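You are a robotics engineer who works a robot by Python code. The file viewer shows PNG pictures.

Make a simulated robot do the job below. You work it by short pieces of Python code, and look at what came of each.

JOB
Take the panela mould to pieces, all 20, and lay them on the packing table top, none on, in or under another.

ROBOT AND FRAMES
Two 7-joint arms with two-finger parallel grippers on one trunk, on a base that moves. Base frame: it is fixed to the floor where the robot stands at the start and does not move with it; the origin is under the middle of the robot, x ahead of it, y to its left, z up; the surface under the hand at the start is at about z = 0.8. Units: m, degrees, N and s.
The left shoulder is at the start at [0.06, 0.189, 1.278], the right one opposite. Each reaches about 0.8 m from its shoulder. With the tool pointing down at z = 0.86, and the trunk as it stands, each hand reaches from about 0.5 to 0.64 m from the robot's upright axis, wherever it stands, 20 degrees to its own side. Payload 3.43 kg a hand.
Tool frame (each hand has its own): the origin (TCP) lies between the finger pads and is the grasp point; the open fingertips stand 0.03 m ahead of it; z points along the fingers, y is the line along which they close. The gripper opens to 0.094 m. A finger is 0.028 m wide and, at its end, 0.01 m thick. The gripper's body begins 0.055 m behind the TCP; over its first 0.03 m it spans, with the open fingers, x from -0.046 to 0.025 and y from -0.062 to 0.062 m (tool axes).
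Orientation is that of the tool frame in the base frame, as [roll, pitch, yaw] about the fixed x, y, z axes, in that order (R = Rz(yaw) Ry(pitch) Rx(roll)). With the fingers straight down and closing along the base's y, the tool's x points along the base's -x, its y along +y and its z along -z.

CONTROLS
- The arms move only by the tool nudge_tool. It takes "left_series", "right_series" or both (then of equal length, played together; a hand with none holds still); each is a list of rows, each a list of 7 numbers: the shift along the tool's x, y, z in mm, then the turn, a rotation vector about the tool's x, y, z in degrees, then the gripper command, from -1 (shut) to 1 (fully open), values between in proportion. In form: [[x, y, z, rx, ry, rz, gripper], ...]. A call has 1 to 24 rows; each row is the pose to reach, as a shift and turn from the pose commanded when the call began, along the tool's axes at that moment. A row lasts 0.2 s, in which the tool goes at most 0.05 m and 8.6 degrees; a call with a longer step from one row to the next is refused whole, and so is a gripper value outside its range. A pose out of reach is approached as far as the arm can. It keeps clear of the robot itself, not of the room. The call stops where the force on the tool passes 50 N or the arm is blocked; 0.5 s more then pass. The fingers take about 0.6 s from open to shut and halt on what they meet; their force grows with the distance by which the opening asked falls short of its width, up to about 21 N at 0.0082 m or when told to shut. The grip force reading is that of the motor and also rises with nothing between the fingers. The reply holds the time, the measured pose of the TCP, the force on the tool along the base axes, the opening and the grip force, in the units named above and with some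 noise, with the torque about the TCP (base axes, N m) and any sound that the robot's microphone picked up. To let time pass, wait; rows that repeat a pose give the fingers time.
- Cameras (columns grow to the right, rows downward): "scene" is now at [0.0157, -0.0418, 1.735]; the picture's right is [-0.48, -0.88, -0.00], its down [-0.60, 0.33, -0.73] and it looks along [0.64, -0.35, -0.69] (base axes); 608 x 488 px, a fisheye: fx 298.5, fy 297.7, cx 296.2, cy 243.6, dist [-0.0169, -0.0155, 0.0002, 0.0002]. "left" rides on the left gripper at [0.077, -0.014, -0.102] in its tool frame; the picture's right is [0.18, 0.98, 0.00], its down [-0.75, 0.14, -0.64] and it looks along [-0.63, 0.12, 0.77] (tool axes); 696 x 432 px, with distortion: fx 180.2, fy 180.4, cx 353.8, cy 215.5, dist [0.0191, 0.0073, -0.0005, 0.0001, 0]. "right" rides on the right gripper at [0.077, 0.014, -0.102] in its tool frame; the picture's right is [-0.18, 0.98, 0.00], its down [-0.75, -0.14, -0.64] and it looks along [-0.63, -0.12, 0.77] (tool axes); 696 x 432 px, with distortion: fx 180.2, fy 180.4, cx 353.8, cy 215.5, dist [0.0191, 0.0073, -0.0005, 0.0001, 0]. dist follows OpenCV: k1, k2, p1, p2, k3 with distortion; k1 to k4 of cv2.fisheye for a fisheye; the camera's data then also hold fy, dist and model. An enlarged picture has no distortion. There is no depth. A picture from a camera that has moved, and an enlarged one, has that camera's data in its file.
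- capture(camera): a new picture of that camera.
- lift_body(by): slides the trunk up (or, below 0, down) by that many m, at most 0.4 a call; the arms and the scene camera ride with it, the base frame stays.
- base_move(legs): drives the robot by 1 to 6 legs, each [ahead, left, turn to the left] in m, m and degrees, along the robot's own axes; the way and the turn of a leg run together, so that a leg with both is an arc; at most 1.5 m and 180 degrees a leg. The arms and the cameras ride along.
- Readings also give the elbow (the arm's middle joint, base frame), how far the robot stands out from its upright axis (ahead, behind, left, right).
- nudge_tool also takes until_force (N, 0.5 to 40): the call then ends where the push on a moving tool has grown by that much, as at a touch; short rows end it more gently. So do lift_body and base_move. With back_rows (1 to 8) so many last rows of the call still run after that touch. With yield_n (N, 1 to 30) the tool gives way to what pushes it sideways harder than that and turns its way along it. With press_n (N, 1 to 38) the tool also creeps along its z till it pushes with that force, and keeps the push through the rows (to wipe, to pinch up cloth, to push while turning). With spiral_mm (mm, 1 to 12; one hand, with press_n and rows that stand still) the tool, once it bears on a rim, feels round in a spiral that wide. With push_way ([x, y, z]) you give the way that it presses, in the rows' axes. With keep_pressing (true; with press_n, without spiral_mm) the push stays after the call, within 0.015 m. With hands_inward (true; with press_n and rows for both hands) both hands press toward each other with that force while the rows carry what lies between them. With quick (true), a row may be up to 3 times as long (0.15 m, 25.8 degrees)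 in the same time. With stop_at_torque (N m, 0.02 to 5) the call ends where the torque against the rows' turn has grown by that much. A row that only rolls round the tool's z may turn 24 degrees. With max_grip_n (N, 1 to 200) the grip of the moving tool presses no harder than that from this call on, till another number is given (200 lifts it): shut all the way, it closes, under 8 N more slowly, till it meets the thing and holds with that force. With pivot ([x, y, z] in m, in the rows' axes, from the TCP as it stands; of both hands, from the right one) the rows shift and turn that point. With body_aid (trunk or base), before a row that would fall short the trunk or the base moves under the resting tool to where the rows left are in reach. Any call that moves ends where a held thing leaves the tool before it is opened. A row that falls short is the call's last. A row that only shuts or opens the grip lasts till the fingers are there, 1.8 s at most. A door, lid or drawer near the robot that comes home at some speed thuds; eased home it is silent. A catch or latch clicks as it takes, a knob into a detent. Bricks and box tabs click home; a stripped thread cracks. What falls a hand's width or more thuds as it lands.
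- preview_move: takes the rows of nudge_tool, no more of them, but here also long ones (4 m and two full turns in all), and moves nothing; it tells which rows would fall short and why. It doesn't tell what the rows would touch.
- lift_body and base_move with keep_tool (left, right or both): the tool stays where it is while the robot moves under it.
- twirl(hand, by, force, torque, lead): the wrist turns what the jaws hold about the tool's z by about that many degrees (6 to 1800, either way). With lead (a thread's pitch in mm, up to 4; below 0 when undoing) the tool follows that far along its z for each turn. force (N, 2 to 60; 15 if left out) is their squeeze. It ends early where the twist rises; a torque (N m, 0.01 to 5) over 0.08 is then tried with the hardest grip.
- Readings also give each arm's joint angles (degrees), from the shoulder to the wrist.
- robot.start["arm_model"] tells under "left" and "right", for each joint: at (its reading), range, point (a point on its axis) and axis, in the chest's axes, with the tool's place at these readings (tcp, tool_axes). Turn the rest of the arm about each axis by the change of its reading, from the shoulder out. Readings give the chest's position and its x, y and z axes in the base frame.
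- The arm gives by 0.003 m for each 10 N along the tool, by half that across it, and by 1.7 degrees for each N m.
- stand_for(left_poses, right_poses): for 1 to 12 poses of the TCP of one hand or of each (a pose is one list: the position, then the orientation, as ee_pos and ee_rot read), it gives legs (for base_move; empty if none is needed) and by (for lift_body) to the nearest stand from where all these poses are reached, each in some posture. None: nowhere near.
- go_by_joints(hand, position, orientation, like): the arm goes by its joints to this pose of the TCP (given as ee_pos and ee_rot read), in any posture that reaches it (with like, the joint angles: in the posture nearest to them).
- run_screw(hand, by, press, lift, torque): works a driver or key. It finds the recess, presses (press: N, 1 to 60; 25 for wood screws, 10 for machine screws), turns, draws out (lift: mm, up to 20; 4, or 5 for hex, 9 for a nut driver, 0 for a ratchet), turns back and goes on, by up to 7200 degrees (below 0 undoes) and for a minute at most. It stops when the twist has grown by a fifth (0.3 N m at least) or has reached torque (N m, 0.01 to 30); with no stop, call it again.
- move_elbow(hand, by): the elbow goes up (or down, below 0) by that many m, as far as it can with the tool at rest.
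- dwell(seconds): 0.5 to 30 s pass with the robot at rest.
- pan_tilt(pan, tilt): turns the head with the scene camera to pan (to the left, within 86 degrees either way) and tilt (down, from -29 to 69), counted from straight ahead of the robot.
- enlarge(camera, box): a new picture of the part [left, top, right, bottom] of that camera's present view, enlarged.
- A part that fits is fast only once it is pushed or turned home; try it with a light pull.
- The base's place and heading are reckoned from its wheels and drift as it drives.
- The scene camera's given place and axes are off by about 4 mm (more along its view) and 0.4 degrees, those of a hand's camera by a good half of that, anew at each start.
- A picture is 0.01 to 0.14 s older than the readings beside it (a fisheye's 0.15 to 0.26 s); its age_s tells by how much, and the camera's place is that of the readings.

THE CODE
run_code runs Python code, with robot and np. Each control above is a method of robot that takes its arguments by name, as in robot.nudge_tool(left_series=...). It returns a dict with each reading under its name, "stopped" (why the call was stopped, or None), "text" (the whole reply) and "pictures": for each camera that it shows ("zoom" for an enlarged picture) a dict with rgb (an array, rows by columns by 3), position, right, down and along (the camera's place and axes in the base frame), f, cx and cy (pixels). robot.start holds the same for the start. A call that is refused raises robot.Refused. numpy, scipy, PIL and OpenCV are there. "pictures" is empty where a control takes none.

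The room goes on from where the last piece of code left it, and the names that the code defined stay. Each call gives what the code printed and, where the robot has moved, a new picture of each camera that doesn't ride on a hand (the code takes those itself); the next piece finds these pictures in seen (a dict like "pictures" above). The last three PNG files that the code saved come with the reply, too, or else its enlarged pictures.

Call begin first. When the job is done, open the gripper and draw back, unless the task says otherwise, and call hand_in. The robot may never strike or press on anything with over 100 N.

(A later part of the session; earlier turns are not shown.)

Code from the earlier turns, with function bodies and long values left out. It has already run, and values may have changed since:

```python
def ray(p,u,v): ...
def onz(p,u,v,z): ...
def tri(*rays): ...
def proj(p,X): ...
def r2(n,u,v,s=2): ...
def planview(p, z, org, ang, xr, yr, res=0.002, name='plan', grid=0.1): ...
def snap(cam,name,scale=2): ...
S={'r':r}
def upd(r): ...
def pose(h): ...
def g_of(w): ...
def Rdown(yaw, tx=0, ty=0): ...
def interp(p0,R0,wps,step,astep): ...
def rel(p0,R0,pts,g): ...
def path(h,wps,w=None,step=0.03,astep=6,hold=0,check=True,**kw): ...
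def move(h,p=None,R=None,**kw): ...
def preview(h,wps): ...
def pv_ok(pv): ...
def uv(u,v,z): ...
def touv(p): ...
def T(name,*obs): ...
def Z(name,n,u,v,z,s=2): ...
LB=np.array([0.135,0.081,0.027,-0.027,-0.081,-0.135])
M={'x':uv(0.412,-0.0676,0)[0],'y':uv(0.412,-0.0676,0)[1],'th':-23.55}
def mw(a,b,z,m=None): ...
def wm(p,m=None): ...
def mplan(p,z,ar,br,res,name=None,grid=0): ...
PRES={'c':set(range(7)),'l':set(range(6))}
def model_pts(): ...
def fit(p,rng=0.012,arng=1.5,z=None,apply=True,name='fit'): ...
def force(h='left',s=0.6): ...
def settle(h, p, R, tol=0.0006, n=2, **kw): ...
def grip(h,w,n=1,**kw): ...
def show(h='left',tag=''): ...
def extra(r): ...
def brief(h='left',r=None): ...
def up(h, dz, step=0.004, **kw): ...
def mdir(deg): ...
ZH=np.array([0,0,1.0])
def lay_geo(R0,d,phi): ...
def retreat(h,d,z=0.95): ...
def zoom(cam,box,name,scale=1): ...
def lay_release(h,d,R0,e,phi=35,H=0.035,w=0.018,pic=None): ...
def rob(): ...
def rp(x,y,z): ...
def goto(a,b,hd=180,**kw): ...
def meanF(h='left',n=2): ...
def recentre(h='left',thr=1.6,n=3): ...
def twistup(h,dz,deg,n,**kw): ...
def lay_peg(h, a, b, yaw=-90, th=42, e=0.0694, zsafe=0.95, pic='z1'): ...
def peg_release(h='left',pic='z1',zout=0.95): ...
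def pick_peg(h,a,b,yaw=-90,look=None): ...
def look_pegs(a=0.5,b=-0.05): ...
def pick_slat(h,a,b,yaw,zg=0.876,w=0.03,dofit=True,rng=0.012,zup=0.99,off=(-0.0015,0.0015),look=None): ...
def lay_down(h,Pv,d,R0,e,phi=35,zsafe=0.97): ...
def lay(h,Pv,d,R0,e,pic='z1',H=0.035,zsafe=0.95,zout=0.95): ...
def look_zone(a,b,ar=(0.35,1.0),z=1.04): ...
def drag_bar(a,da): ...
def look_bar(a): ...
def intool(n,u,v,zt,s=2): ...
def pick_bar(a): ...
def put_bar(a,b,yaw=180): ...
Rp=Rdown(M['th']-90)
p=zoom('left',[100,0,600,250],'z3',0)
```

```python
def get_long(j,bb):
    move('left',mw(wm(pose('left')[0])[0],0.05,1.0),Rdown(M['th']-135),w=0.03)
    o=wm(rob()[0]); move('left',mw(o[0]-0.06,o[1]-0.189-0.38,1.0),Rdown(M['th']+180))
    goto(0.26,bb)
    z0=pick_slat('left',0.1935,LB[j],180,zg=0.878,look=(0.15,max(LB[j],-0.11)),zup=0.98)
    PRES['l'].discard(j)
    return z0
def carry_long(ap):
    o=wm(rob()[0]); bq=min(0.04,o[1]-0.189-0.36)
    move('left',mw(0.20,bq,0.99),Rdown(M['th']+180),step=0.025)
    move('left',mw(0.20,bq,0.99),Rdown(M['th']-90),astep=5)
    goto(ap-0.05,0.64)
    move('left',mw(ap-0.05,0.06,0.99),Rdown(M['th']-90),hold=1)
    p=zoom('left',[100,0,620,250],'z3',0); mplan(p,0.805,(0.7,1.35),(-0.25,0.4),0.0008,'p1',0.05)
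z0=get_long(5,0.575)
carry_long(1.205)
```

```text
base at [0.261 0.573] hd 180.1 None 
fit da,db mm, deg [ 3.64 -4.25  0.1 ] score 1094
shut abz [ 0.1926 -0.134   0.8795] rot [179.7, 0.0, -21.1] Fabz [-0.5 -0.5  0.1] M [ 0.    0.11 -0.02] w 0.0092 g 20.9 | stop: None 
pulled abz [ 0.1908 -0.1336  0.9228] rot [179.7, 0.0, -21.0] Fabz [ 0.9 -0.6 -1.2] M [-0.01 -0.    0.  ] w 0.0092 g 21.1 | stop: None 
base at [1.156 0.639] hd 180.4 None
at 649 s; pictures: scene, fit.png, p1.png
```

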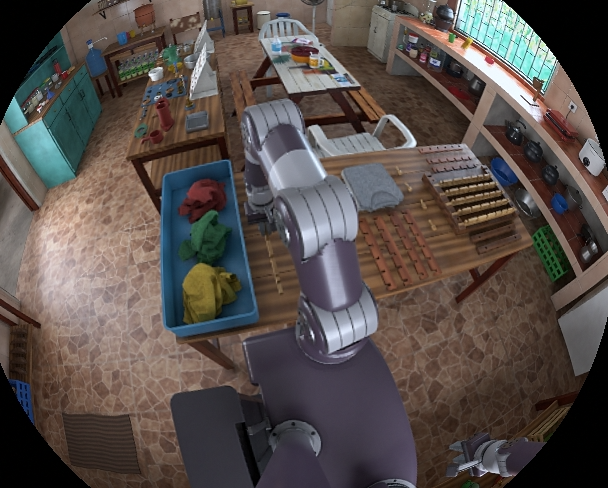

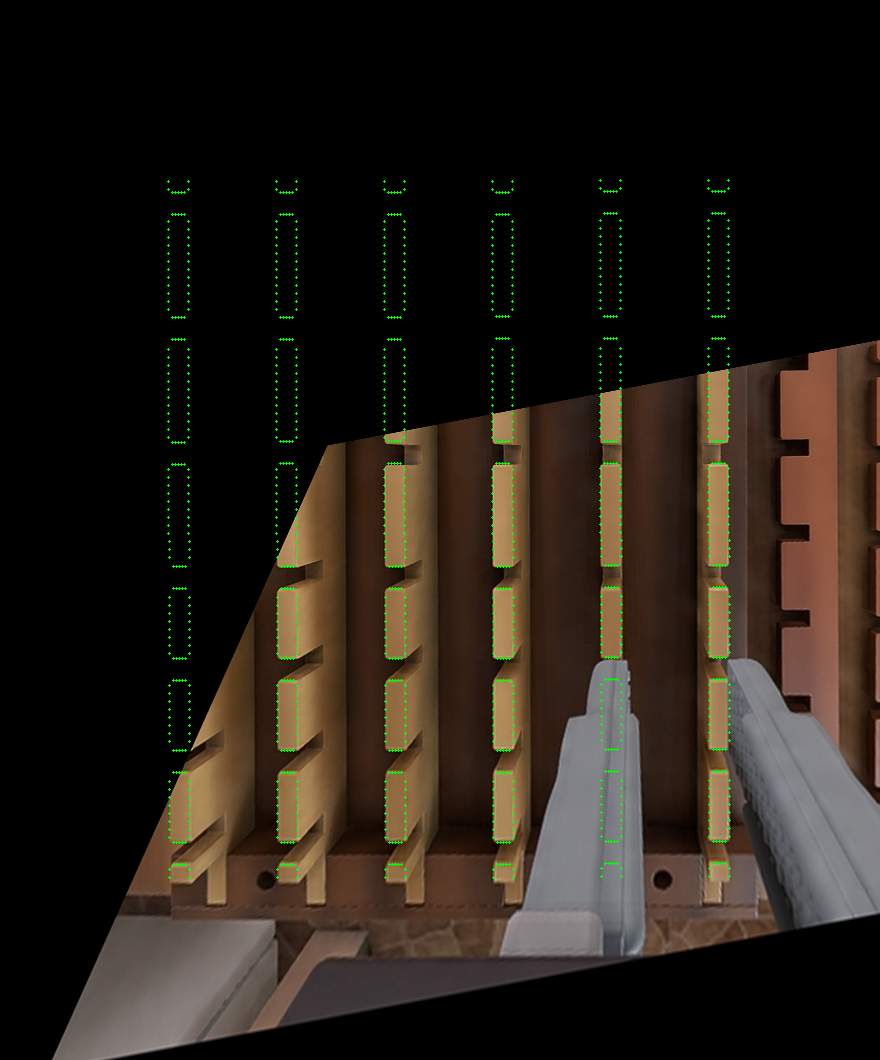

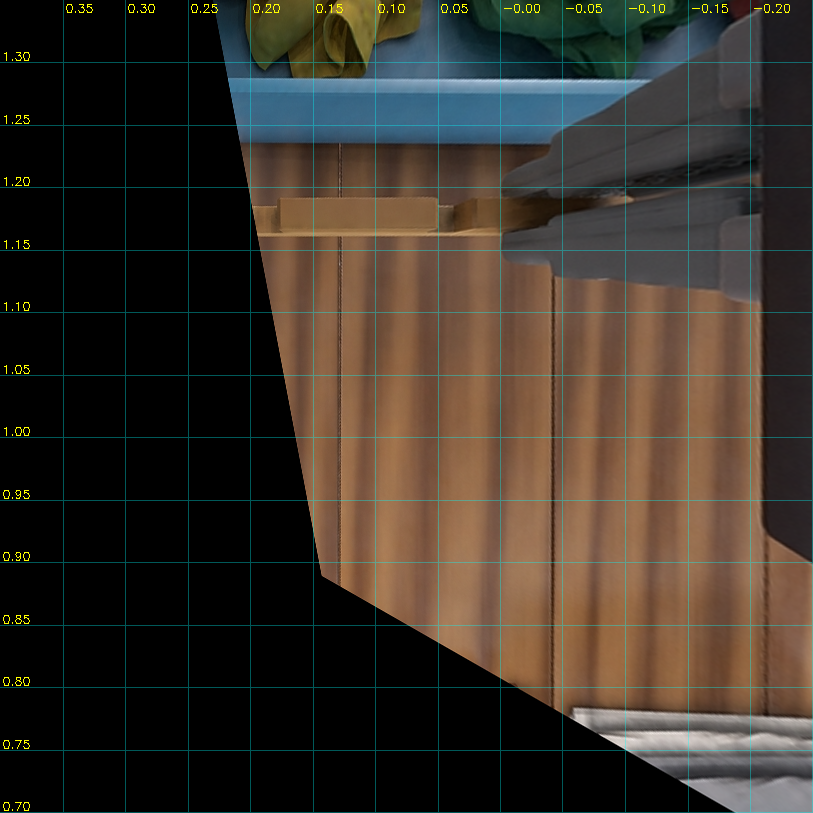

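```python
Rp=Rdown(M['th']-90)
lay('left',mw(1.197,0.06,0.8),mdir(180),Rp,z0-0.8287)
look_zone(1.13,0.15,ar=(0.7,1.35))
```

```text
touch abz [1.1719 0.0612 0.8431] rot [145.2, 0.1, 68.6] Fabz [-0.7  0.1 -0.4] M [-0.06  0.04 -0.03] w 0.0092 g 21.2 | stop: stopped in row 9 (left hand): the force on the tool changed by as much as was asked; the c 
   pivot now [1.1969 0.0612 0.7986] [83.1, 64.7, 42.8, 56.9, -63.8, 39.2, 65.3]
laid abz [1.1479 0.0594 0.8401] rot [145.3, -0.1, 68.7] Fabz [-0.6 -0.2 -0.7] M [-0.   -0.02 -0.02] w 0.0185 g 0.0 | stop: None
at 663 s; pictures: scene, z1.png, p1.png
```

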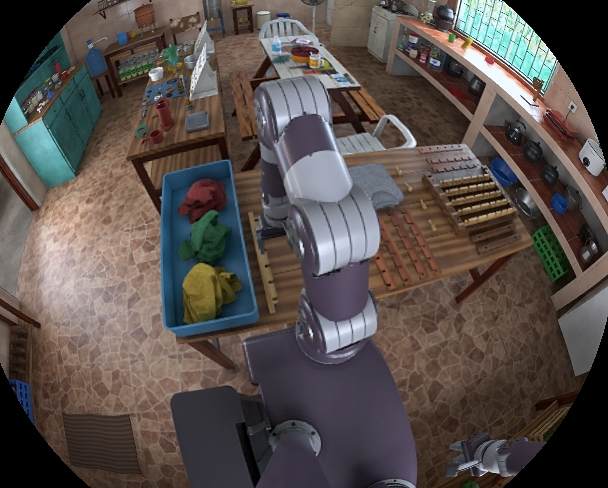

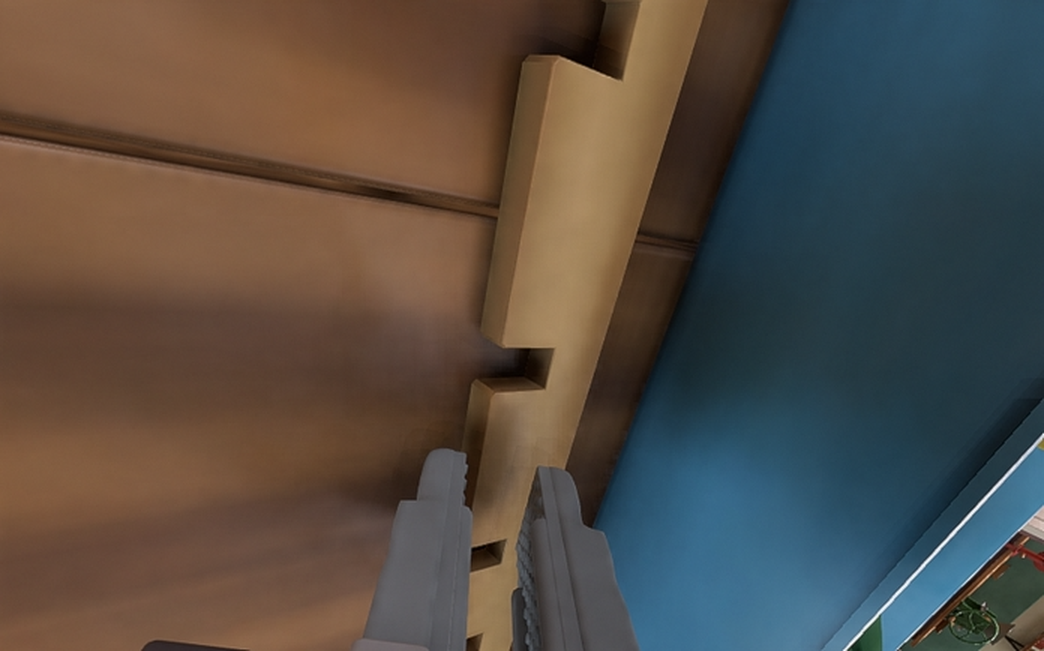

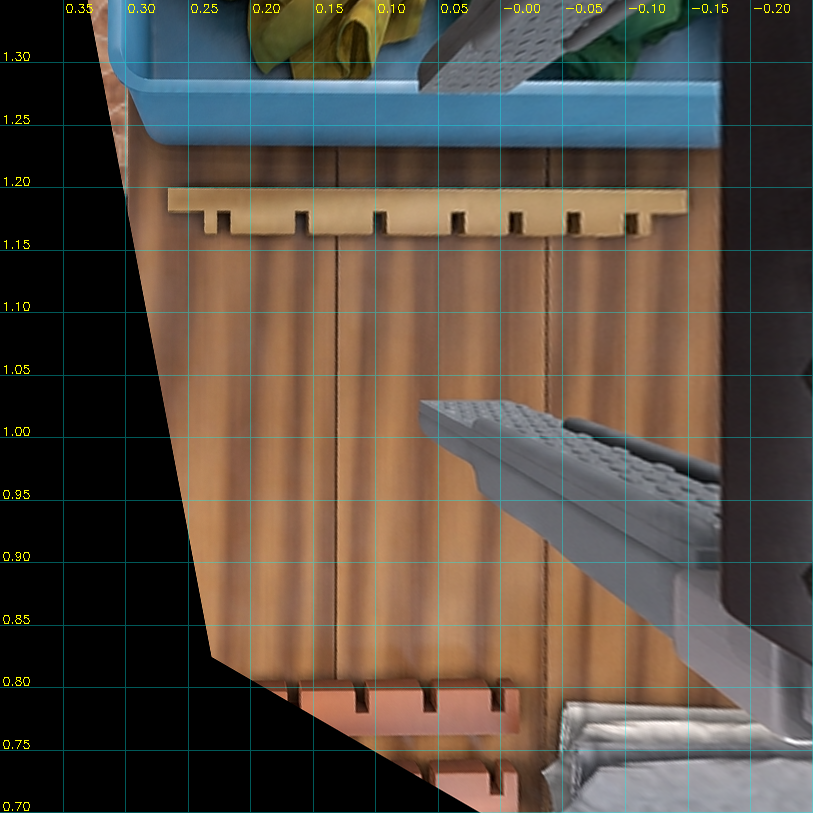

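```python
z0=get_long(4,0.60)
carry_long(1.131)
```

```text
base at [0.262 0.595] hd 181.0 None 
fit da,db mm, deg [12.27 -8.01  0.53] score 907
shut abz [ 0.1929 -0.0789  0.8793] rot [179.8, -0.1, -20.7] Fabz [-0.2 -3.2  0.9] M [-0.12  0.01 -0.01] w 0.0093 g 21.4 | stop: None 
   fy 3.2 -> shift 1.1 mm
pulled abz [ 0.1924 -0.0796  0.9233] rot [-180.0, 0.0, -20.7] Fabz [ 0.5 -0.1 -0.7] M [ 0.04 -0.    0.02] w 0.0092 g 21.0 | stop: None 
base at [1.091 0.637] hd 180.2 None
at 695 s; pictures: scene, fit.png, p1.png
```

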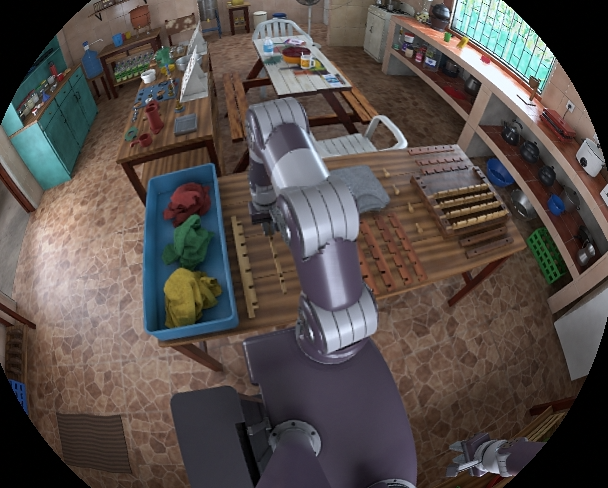

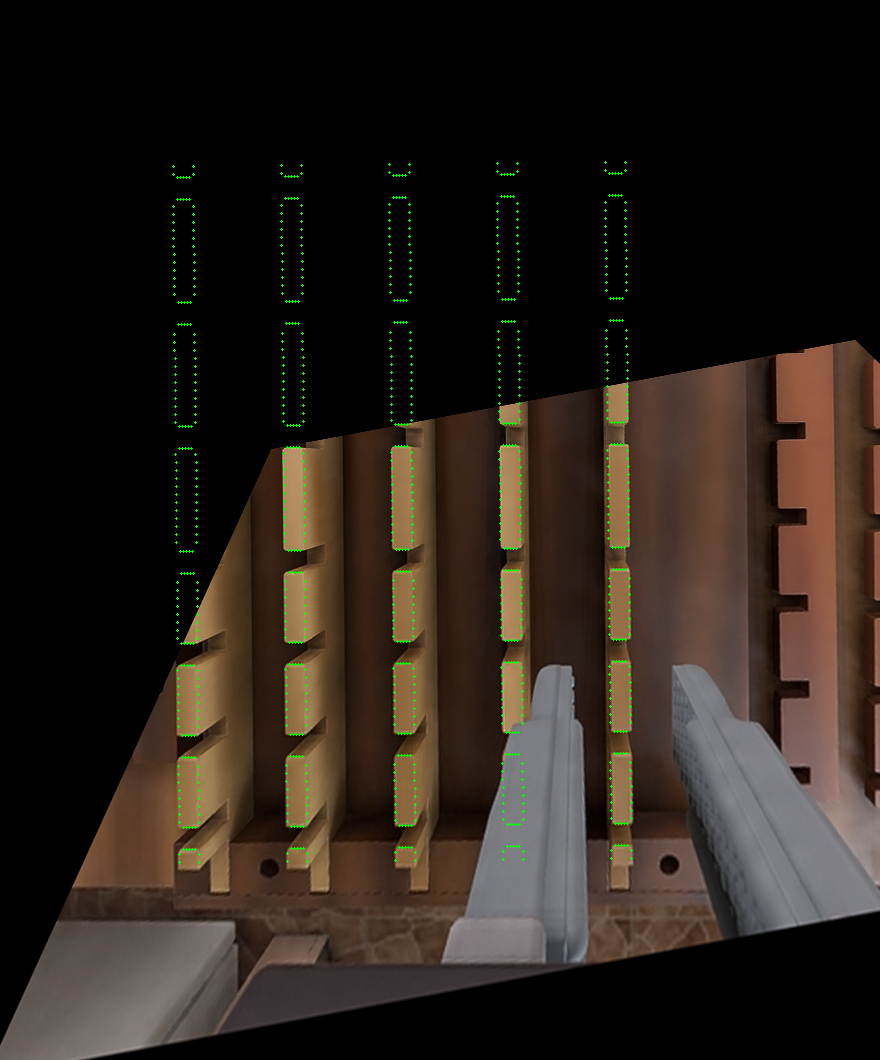

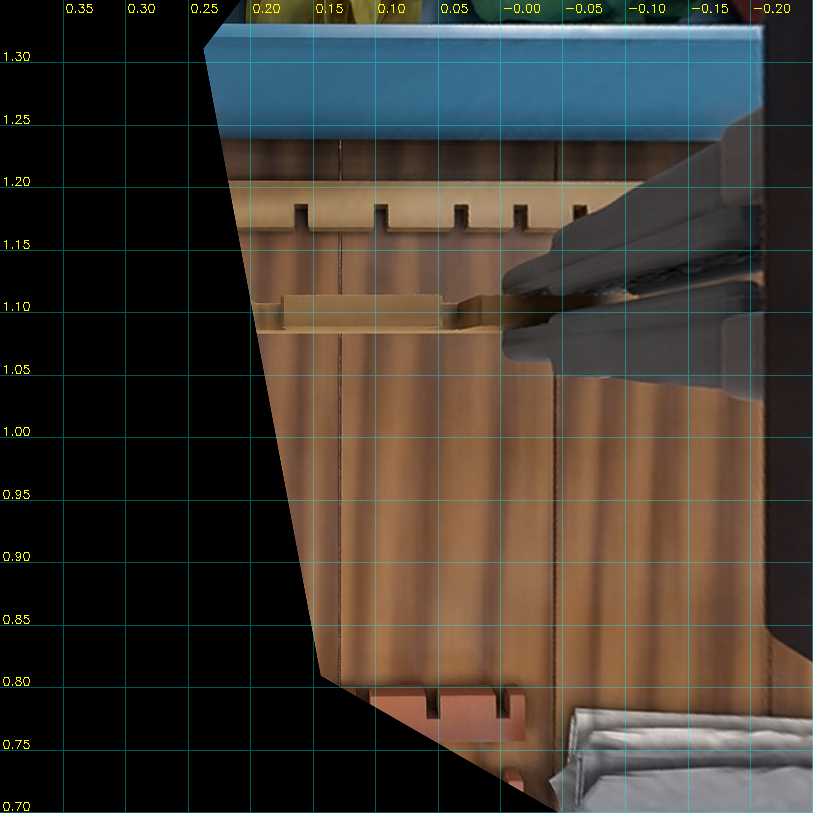

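```python
def get_long(j,bb):
    move('left',mw(wm(pose('left')[0])[0],0.05,1.0),Rdown(M['th']-135),w=0.03,astep=4)
    o=wm(rob()[0]); move('left',mw(o[0]-0.06,o[1]-0.189-0.38,1.0),Rdown(M['th']+180))
    goto(0.26,bb)
    z0=pick_slat('left',0.1935,LB[j],180,zg=0.878,look=(0.15,LB[j]),zup=0.98,rng=0.02)
    PRES['l'].discard(j)
    return z0
Rp=Rdown(M['th']-90)
lay('left',mw(1.133,0.06,0.8),mdir(180),Rp,z0-0.8287)
z0=get_long(3,0.62)
carry_long(1.066)
```

```text
touch abz [1.1091 0.0584 0.8429] rot [145.0, 0.1, 69.3] Fabz [ 0.7  0.3 -0.2] M [ 0.03 -0.05 -0.05] w 0.0092 g 20.9 | stop: stopped in row 8 (left hand): the force on the tool changed by as much as was asked; the c 
   pivot now [1.134  0.0584 0.7987] [83.7, 65.0, 42.0, 57.9, -64.8, 39.0, 66.1]
laid abz [1.086  0.0609 0.8422] rot [145.0, 0.0, 69.3] Fabz [ 0.1 -1.   0.6] M [-0.    0.03  0.  ] w 0.0183 g 0.0 | stop: None 
base at [0.254 0.611] hd 181.0 None 
fit da,db mm, deg [11.55 -8.85  0.64] score 955
shut abz [ 0.1916 -0.0261  0.8771] rot [179.7, -0.1, -19.9] Fabz [-0.9 -1.8  0.5] M [-0.06  0.1  -0.06] w 0.0093 g 20.6 | stop: None 
   fy 2.0 -> shift 0.7 mm
   fy 2.5 -> shift 0.9 mm
pulled abz [ 0.1903 -0.027   0.9236] rot [179.8, -0.1, -19.8] Fabz [ 0.4 -0.5 -0.8] M [-0.03 -0.01 -0.04] w 0.0093 g 20.8 | stop: None 
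base at [1.015 0.637] hd 180.5 None
at 743 s; pictures: scene, z1.png, fit.png, p1.png
```

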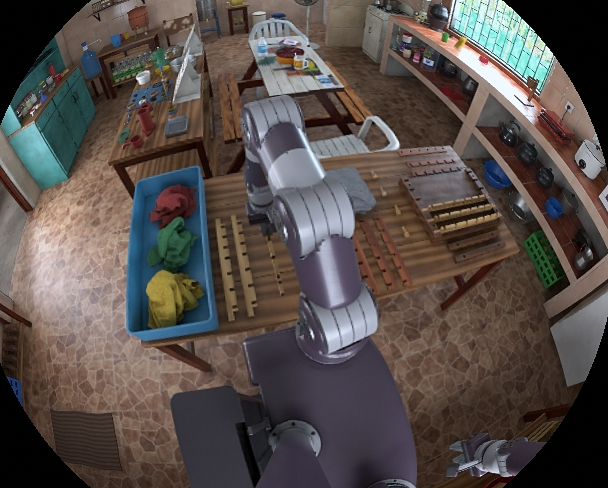

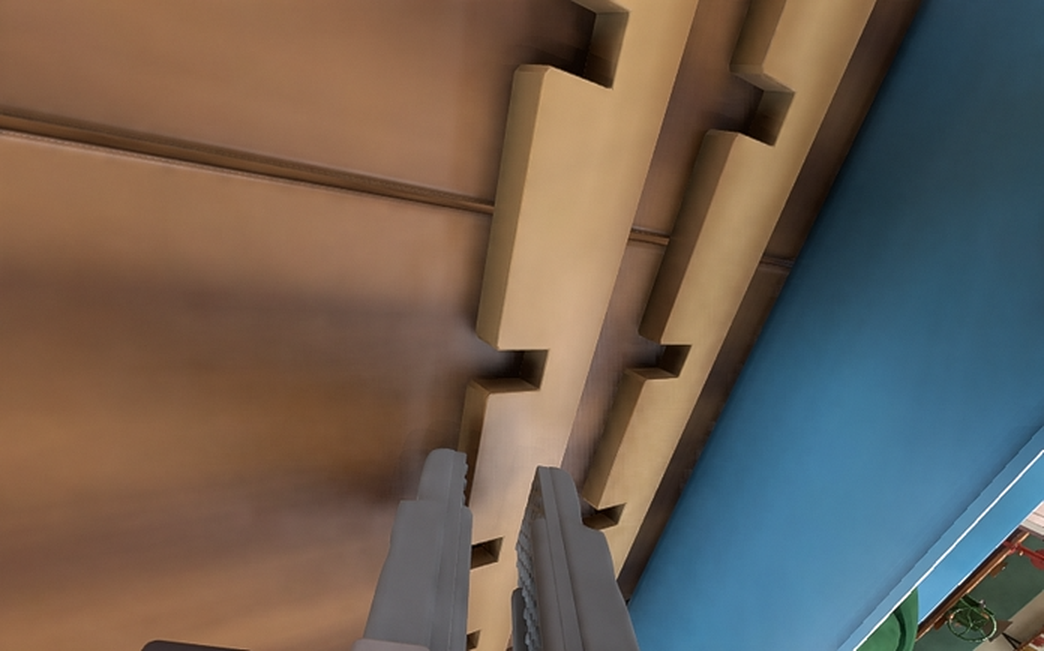

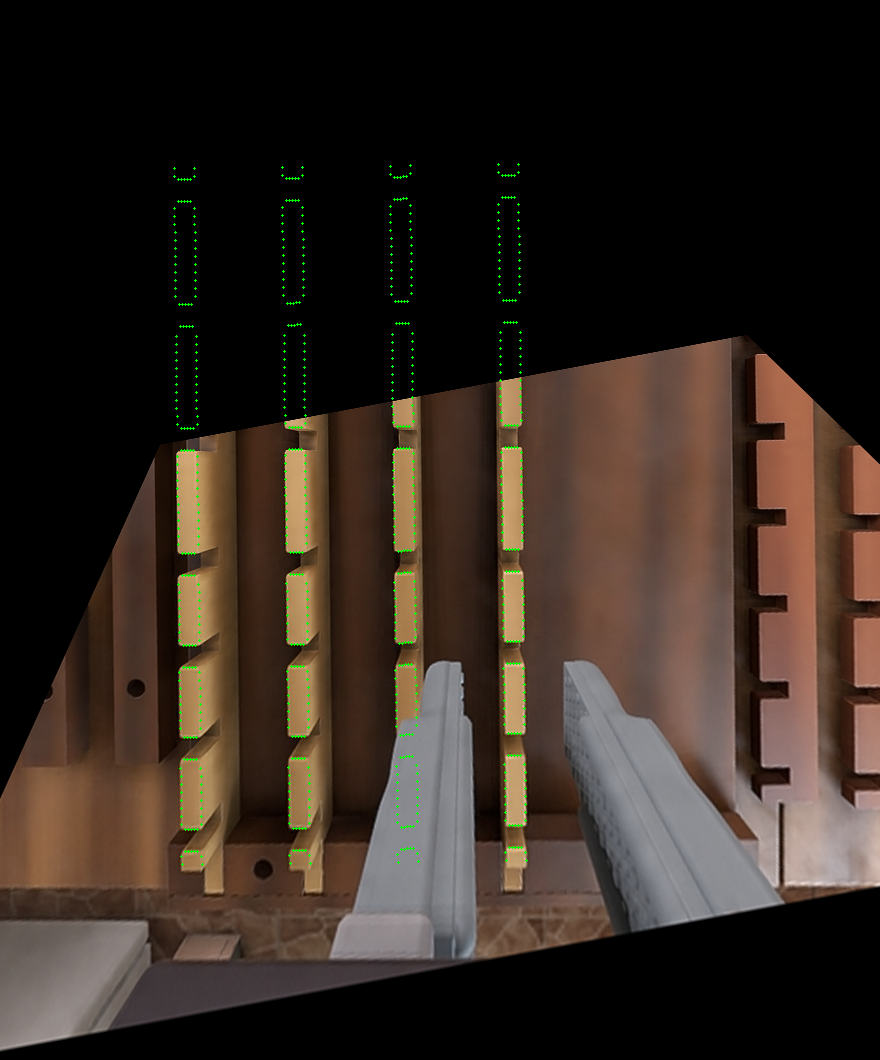

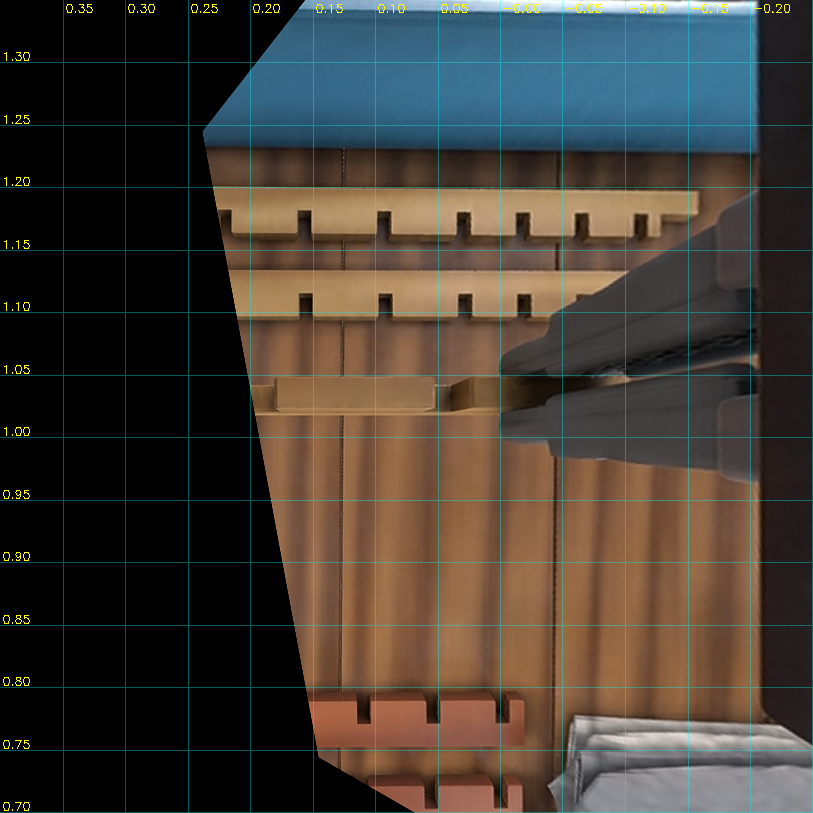

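```python
def get_long(j,bb):
    move('left',mw(wm(pose('left')[0])[0],0.05,1.0),Rdown(M['th']-135),w=0.03,astep=4)
    o=wm(rob()[0]); move('left',mw(o[0]-0.06,o[1]-0.189-0.38,1.0),Rdown(M['th']+180))
    goto(0.26,bb)
    z0=pick_slat('left',0.1935,LB[j],180,zg=0.878,look=(0.15,LB[j]),zup=0.98,rng=0.02,off=(-0.0005,0.0))
    PRES['l'].discard(j)
    return z0
Rp=Rdown(M['th']-90)
lay('left',mw(1.064,0.057,0.8),mdir(180),Rp,z0-0.8287)
z0=get_long(2,0.63)
carry_long(0.998)
```

```text
touch abz [1.0394 0.0545 0.8435] rot [144.9, 0.0, 70.2] Fabz [-0.2 -0.4 -0.4] M [ 0.24 -0.02  0.1 ] w 0.0093 g 20.6 | stop: stopped in row 8 (left hand): the force on the tool changed by as much as was asked; the c 
   pivot now [1.063  0.0545 0.8011] [84.1, 68.0, 35.8, 61.5, -65.3, 39.0, 66.3]
laid abz [1.015  0.054  0.8429] rot [144.9, 0.0, 70.2] Fabz [-0.   0.1 -0.5] M [-0.   -0.02 -0.04] w 0.0184 g 0.1 | stop: None 
base at [0.253 0.628] hd 180.9 None 
fit da,db mm, deg [-3.59 -5.79  0.29] score 763
shut abz [0.1937 0.0256 0.8792] rot [180.0, -0.5, -19.7] Fabz [ 0.4 -0.8  0.6] M [ 0.02 -0.1  -0.02] w 0.0093 g 21.3 | stop: None 
pulled abz [0.1926 0.0261 0.9247] rot [-180.0, -0.3, -19.6] Fabz [-0.2 -0.2 -0.3] M [-0.01 -0.   -0.01] w 0.0093 g 20.8 | stop: None 
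base at [0.946 0.643] hd 180.4 None
at 784 s; pictures: scene, z1.png, fit.png, p1.png
```

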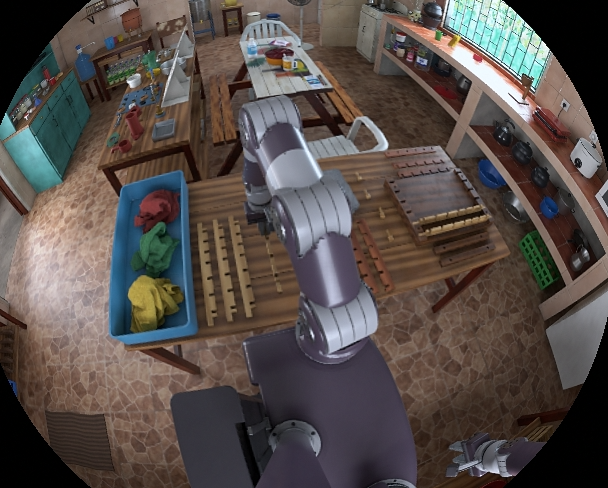

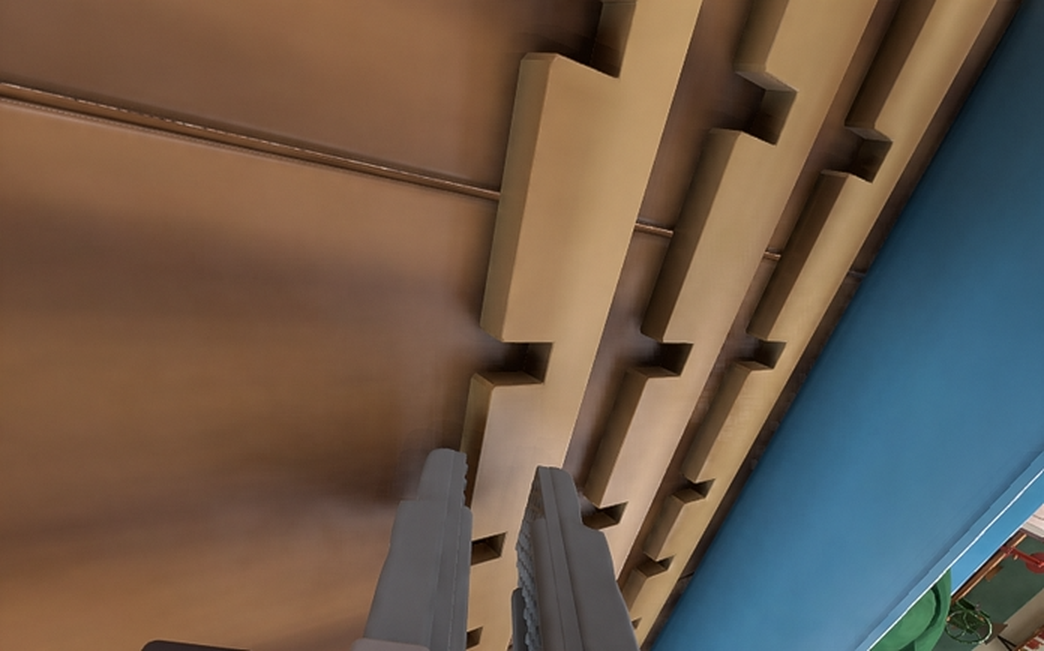

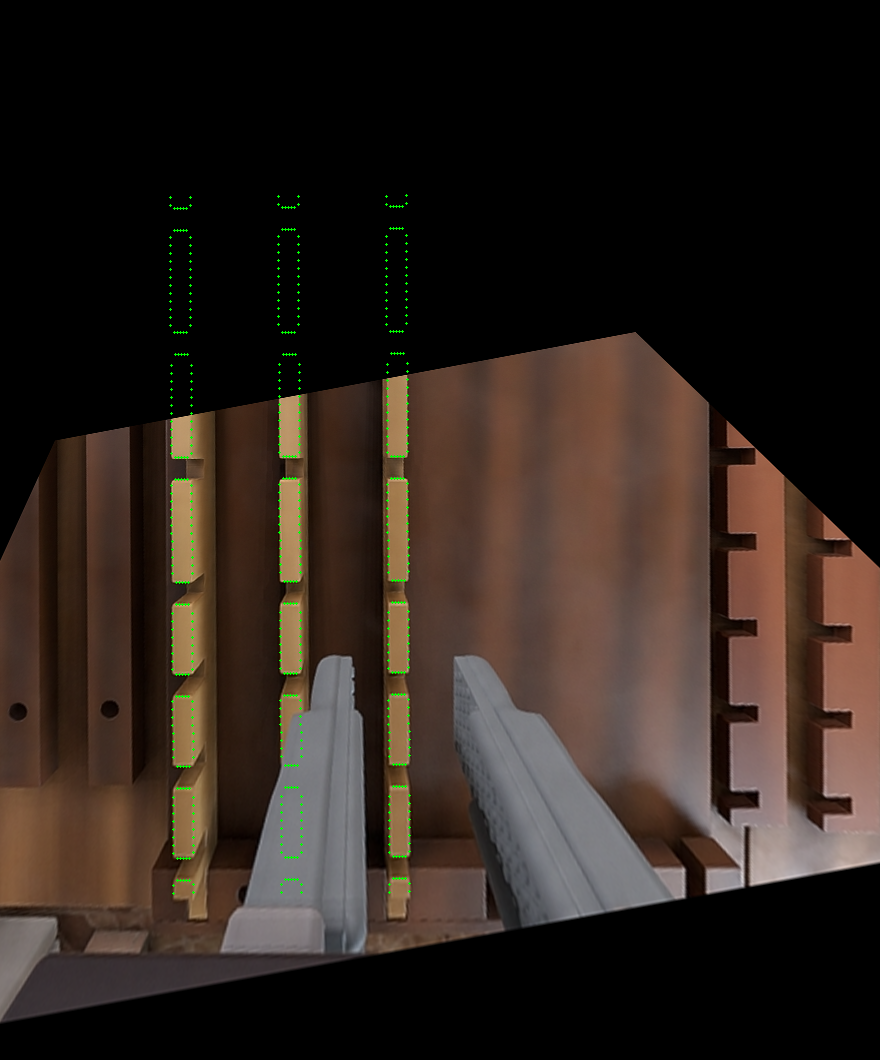

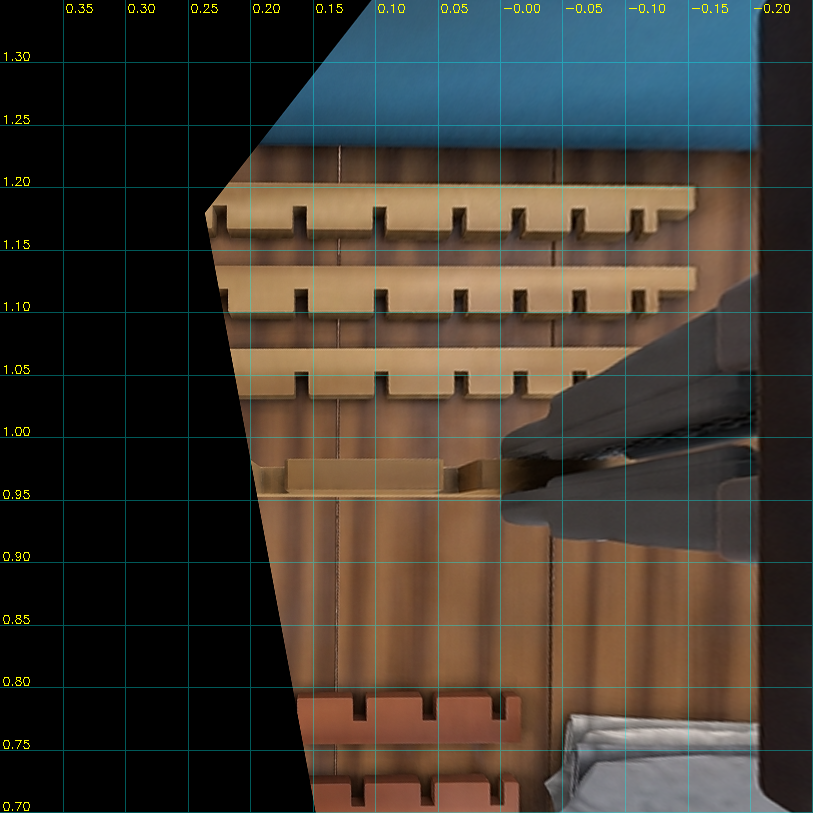

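```python
Rp=Rdown(M['th']-90)
lay('left',mw(0.999,0.06,0.8),mdir(180),Rp,z0-0.8287)
z0=get_long(1,0.64)
carry_long(0.933)
```

```text
touch abz [0.9749 0.0611 0.8448] rot [144.7, -0.1, 70.6] Fabz [ 0.2 -0.2  0.5] M [-0.04 -0.03 -0.04] w 0.0093 g 20.9 | stop: stopped in row 8 (left hand): the force on the tool changed by as much as was asked; the c 
   pivot now [0.9997 0.0611 0.8006] [84.9, 68.7, 33.5, 64.3, -67.2, 38.4, 68.0]
laid abz [0.95   0.0625 0.8421] rot [144.7, -0.1, 70.6] Fabz [-0.5  0.2  0.4] M [-0.01  0.02  0.01] w 0.0184 g 0.1 | stop: None 
base at [0.255 0.64 ] hd 180.7 None 
fit da,db mm, deg [3.53 1.09 0.43] score 499
shut abz [0.1947 0.0803 0.8782] rot [180.0, 0.4, -19.1] Fabz [-0.3 -2.8 -0.6] M [-0.11  0.25 -0.15] w 0.0097 g 21.2 | stop: None 
   fy 2.7 -> shift 0.9 mm
pulled abz [0.1946 0.0823 0.9233] rot [-179.8, 0.4, -18.9] Fabz [-0.2  0.2 -0.6] M [-0.04  0.03 -0.02] w 0.0096 g 21.4 | stop: None 
base at [0.881 0.634] hd 180.0 None
at 828 s; pictures: scene, z1.png, fit.png, p1.png
```

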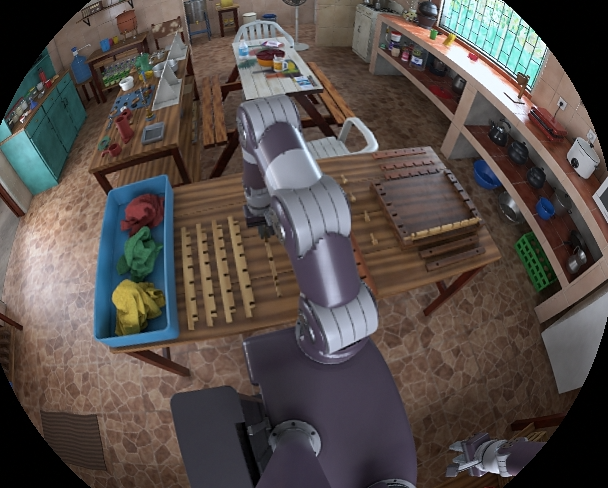

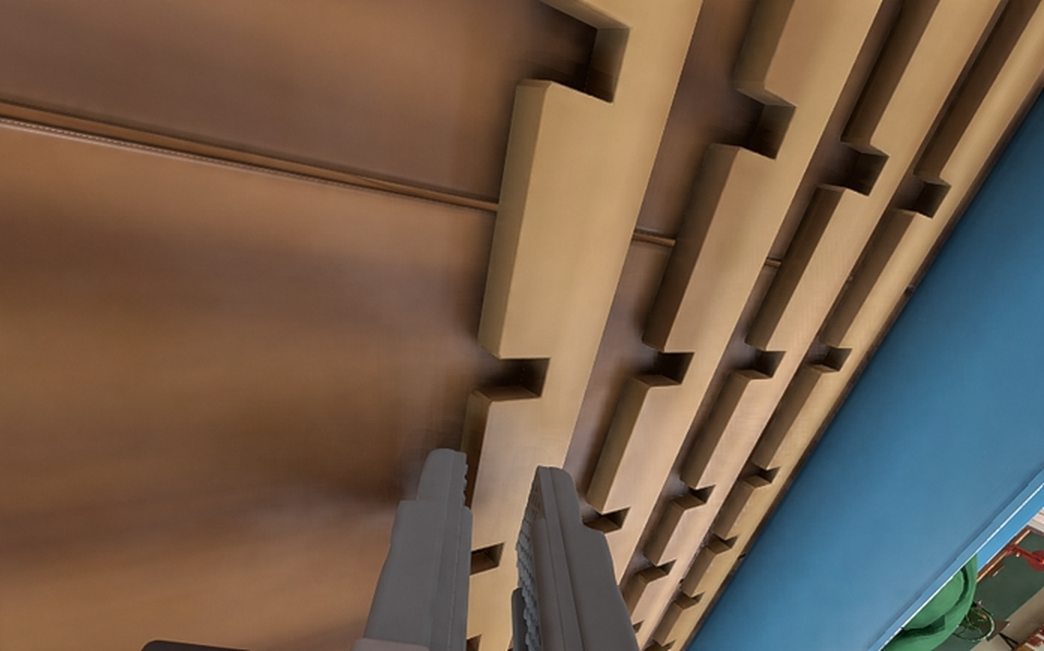

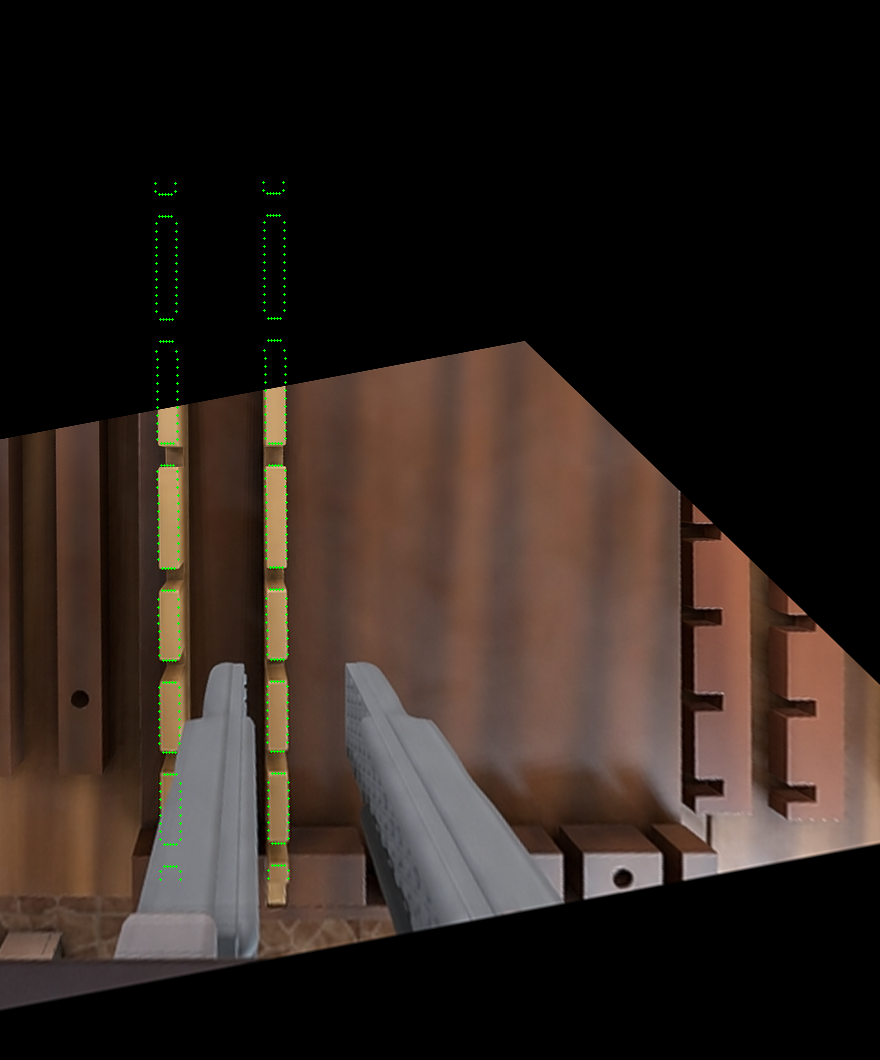

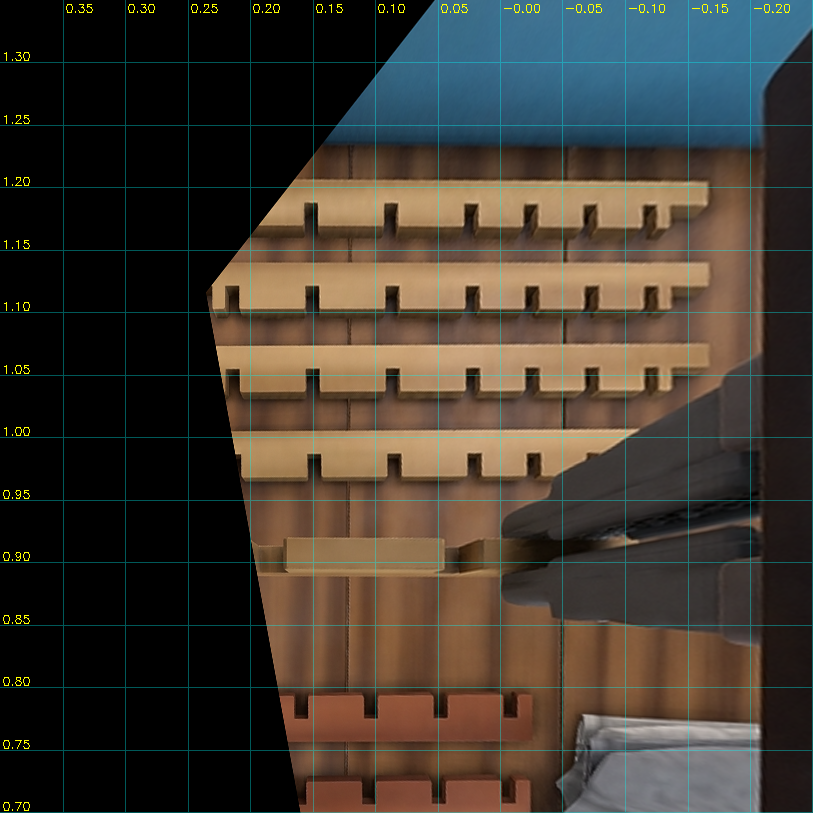

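```python
Rp=Rdown(M['th']-90)
lay('left',mw(0.933,0.053,0.8),mdir(180),Rp,z0-0.8287)
z0=get_long(0,0.66)
carry_long(0.867)
```

```text
touch abz [0.9109 0.053  0.8422] rot [145.0, 0.2, 71.1] Fabz [0.5 0.2 0. ] M [-0.06  0.01 -0.01] w 0.0096 g 21.2 | stop: stopped in row 8 (left hand): the force on the tool changed by as much as was asked; the c 
   pivot now [0.9352 0.053  0.7988] [85.2, 68.9, 32.8, 65.4, -68.4, 38.0, 69.4]
laid abz [0.8855 0.0514 0.8422] rot [144.9, 0.2, 71.0] Fabz [-0.3 -0.2  0.5] M [-0.    0.01 -0.02] w 0.0184 g 0.0 | stop: None 
base at [0.255 0.658] hd 180.6 None 
fit da,db mm, deg [ 3.28 -7.51  0.34] score 266
shut abz [0.194  0.1351 0.8779] rot [179.8, 0.0, -18.9] Fabz [-0.3 -1.2  0. ] M [-0.03  0.03 -0.07] w 0.0096 g 20.8 | stop: None 
pulled abz [0.1932 0.1351 0.9229] rot [179.8, 0.0, -18.9] Fabz [ 0.2  0.5 -0.9] M [0.02 0.01 0.  ] w 0.0096 g 21.2 | stop: None 
base at [0.829 0.638] hd 180.4 None
at 868 s; pictures: scene, z1.png, fit.png, p1.png
```

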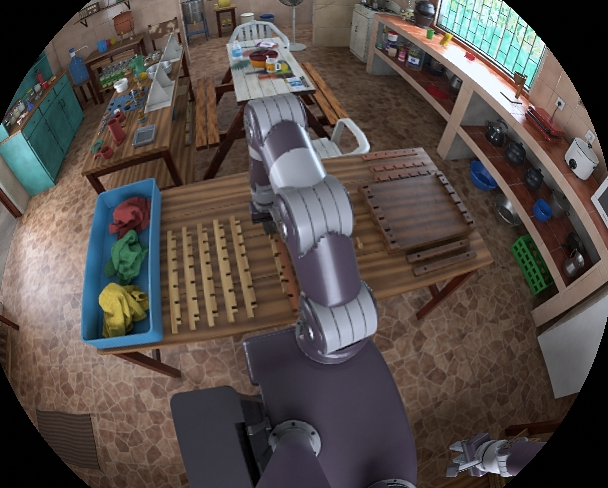

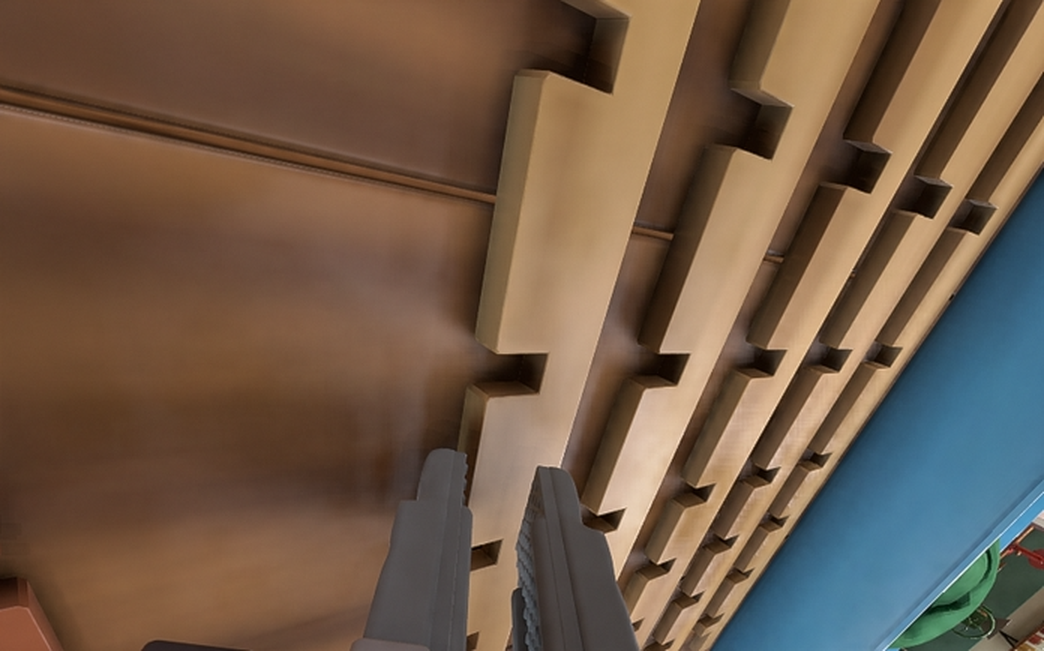

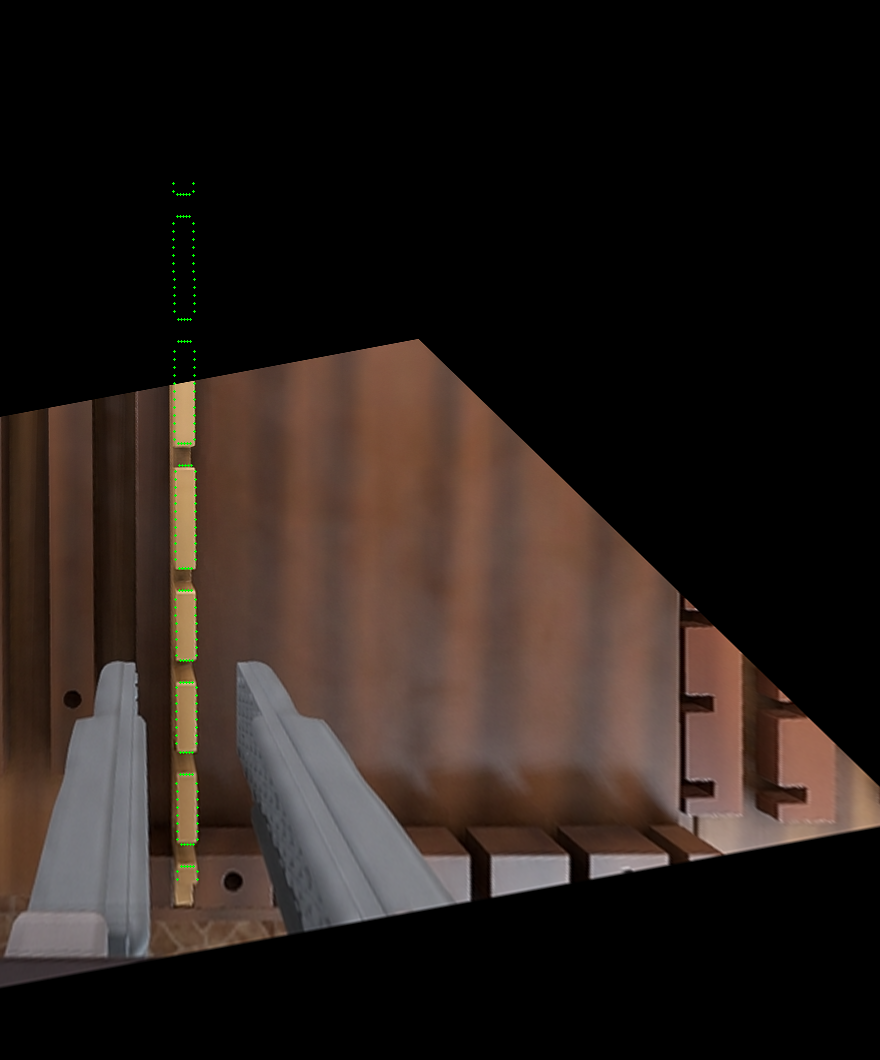

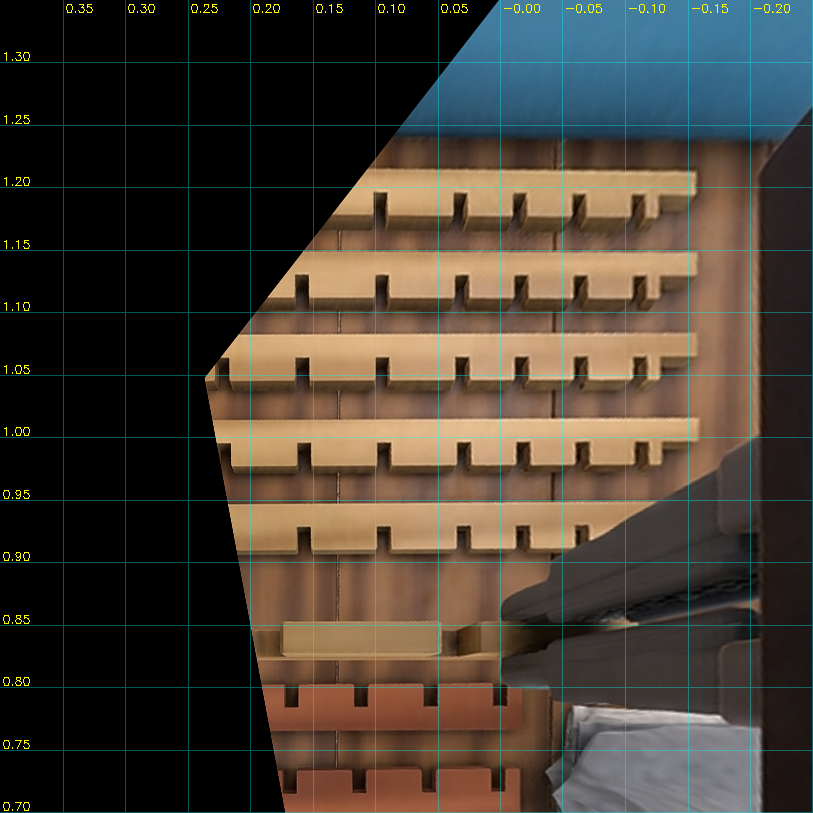

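```python
Rp=Rdown(M['th']-90)
lay('left',mw(0.873,0.059,0.8),mdir(180),Rp,z0-0.8287)
look_zone(0.92,0.15,ar=(0.5,1.35),z=1.08)
```

```text
touch abz [0.8489 0.0586 0.8433] rot [144.8, -0.1, 71.1] Fabz [ 0.1 -0.2  0.2] M [0.11 0.01 0.02] w 0.0096 g 21.1 | stop: stopped in row 8 (left hand): the force on the tool changed by as much as was asked; the c 
   pivot now [0.8731 0.0586 0.8001] [83.7, 69.3, 31.6, 66.6, -67.8, 38.2, 69.8]
laid abz [0.8233 0.0586 0.8393] rot [144.8, -0.1, 71.1] Fabz [-0.7  0.2  0.2] M [0.01 0.   0.01] w 0.0184 g 0.1 | stop: None
at 882 s; pictures: scene, z1.png, p1.png
```

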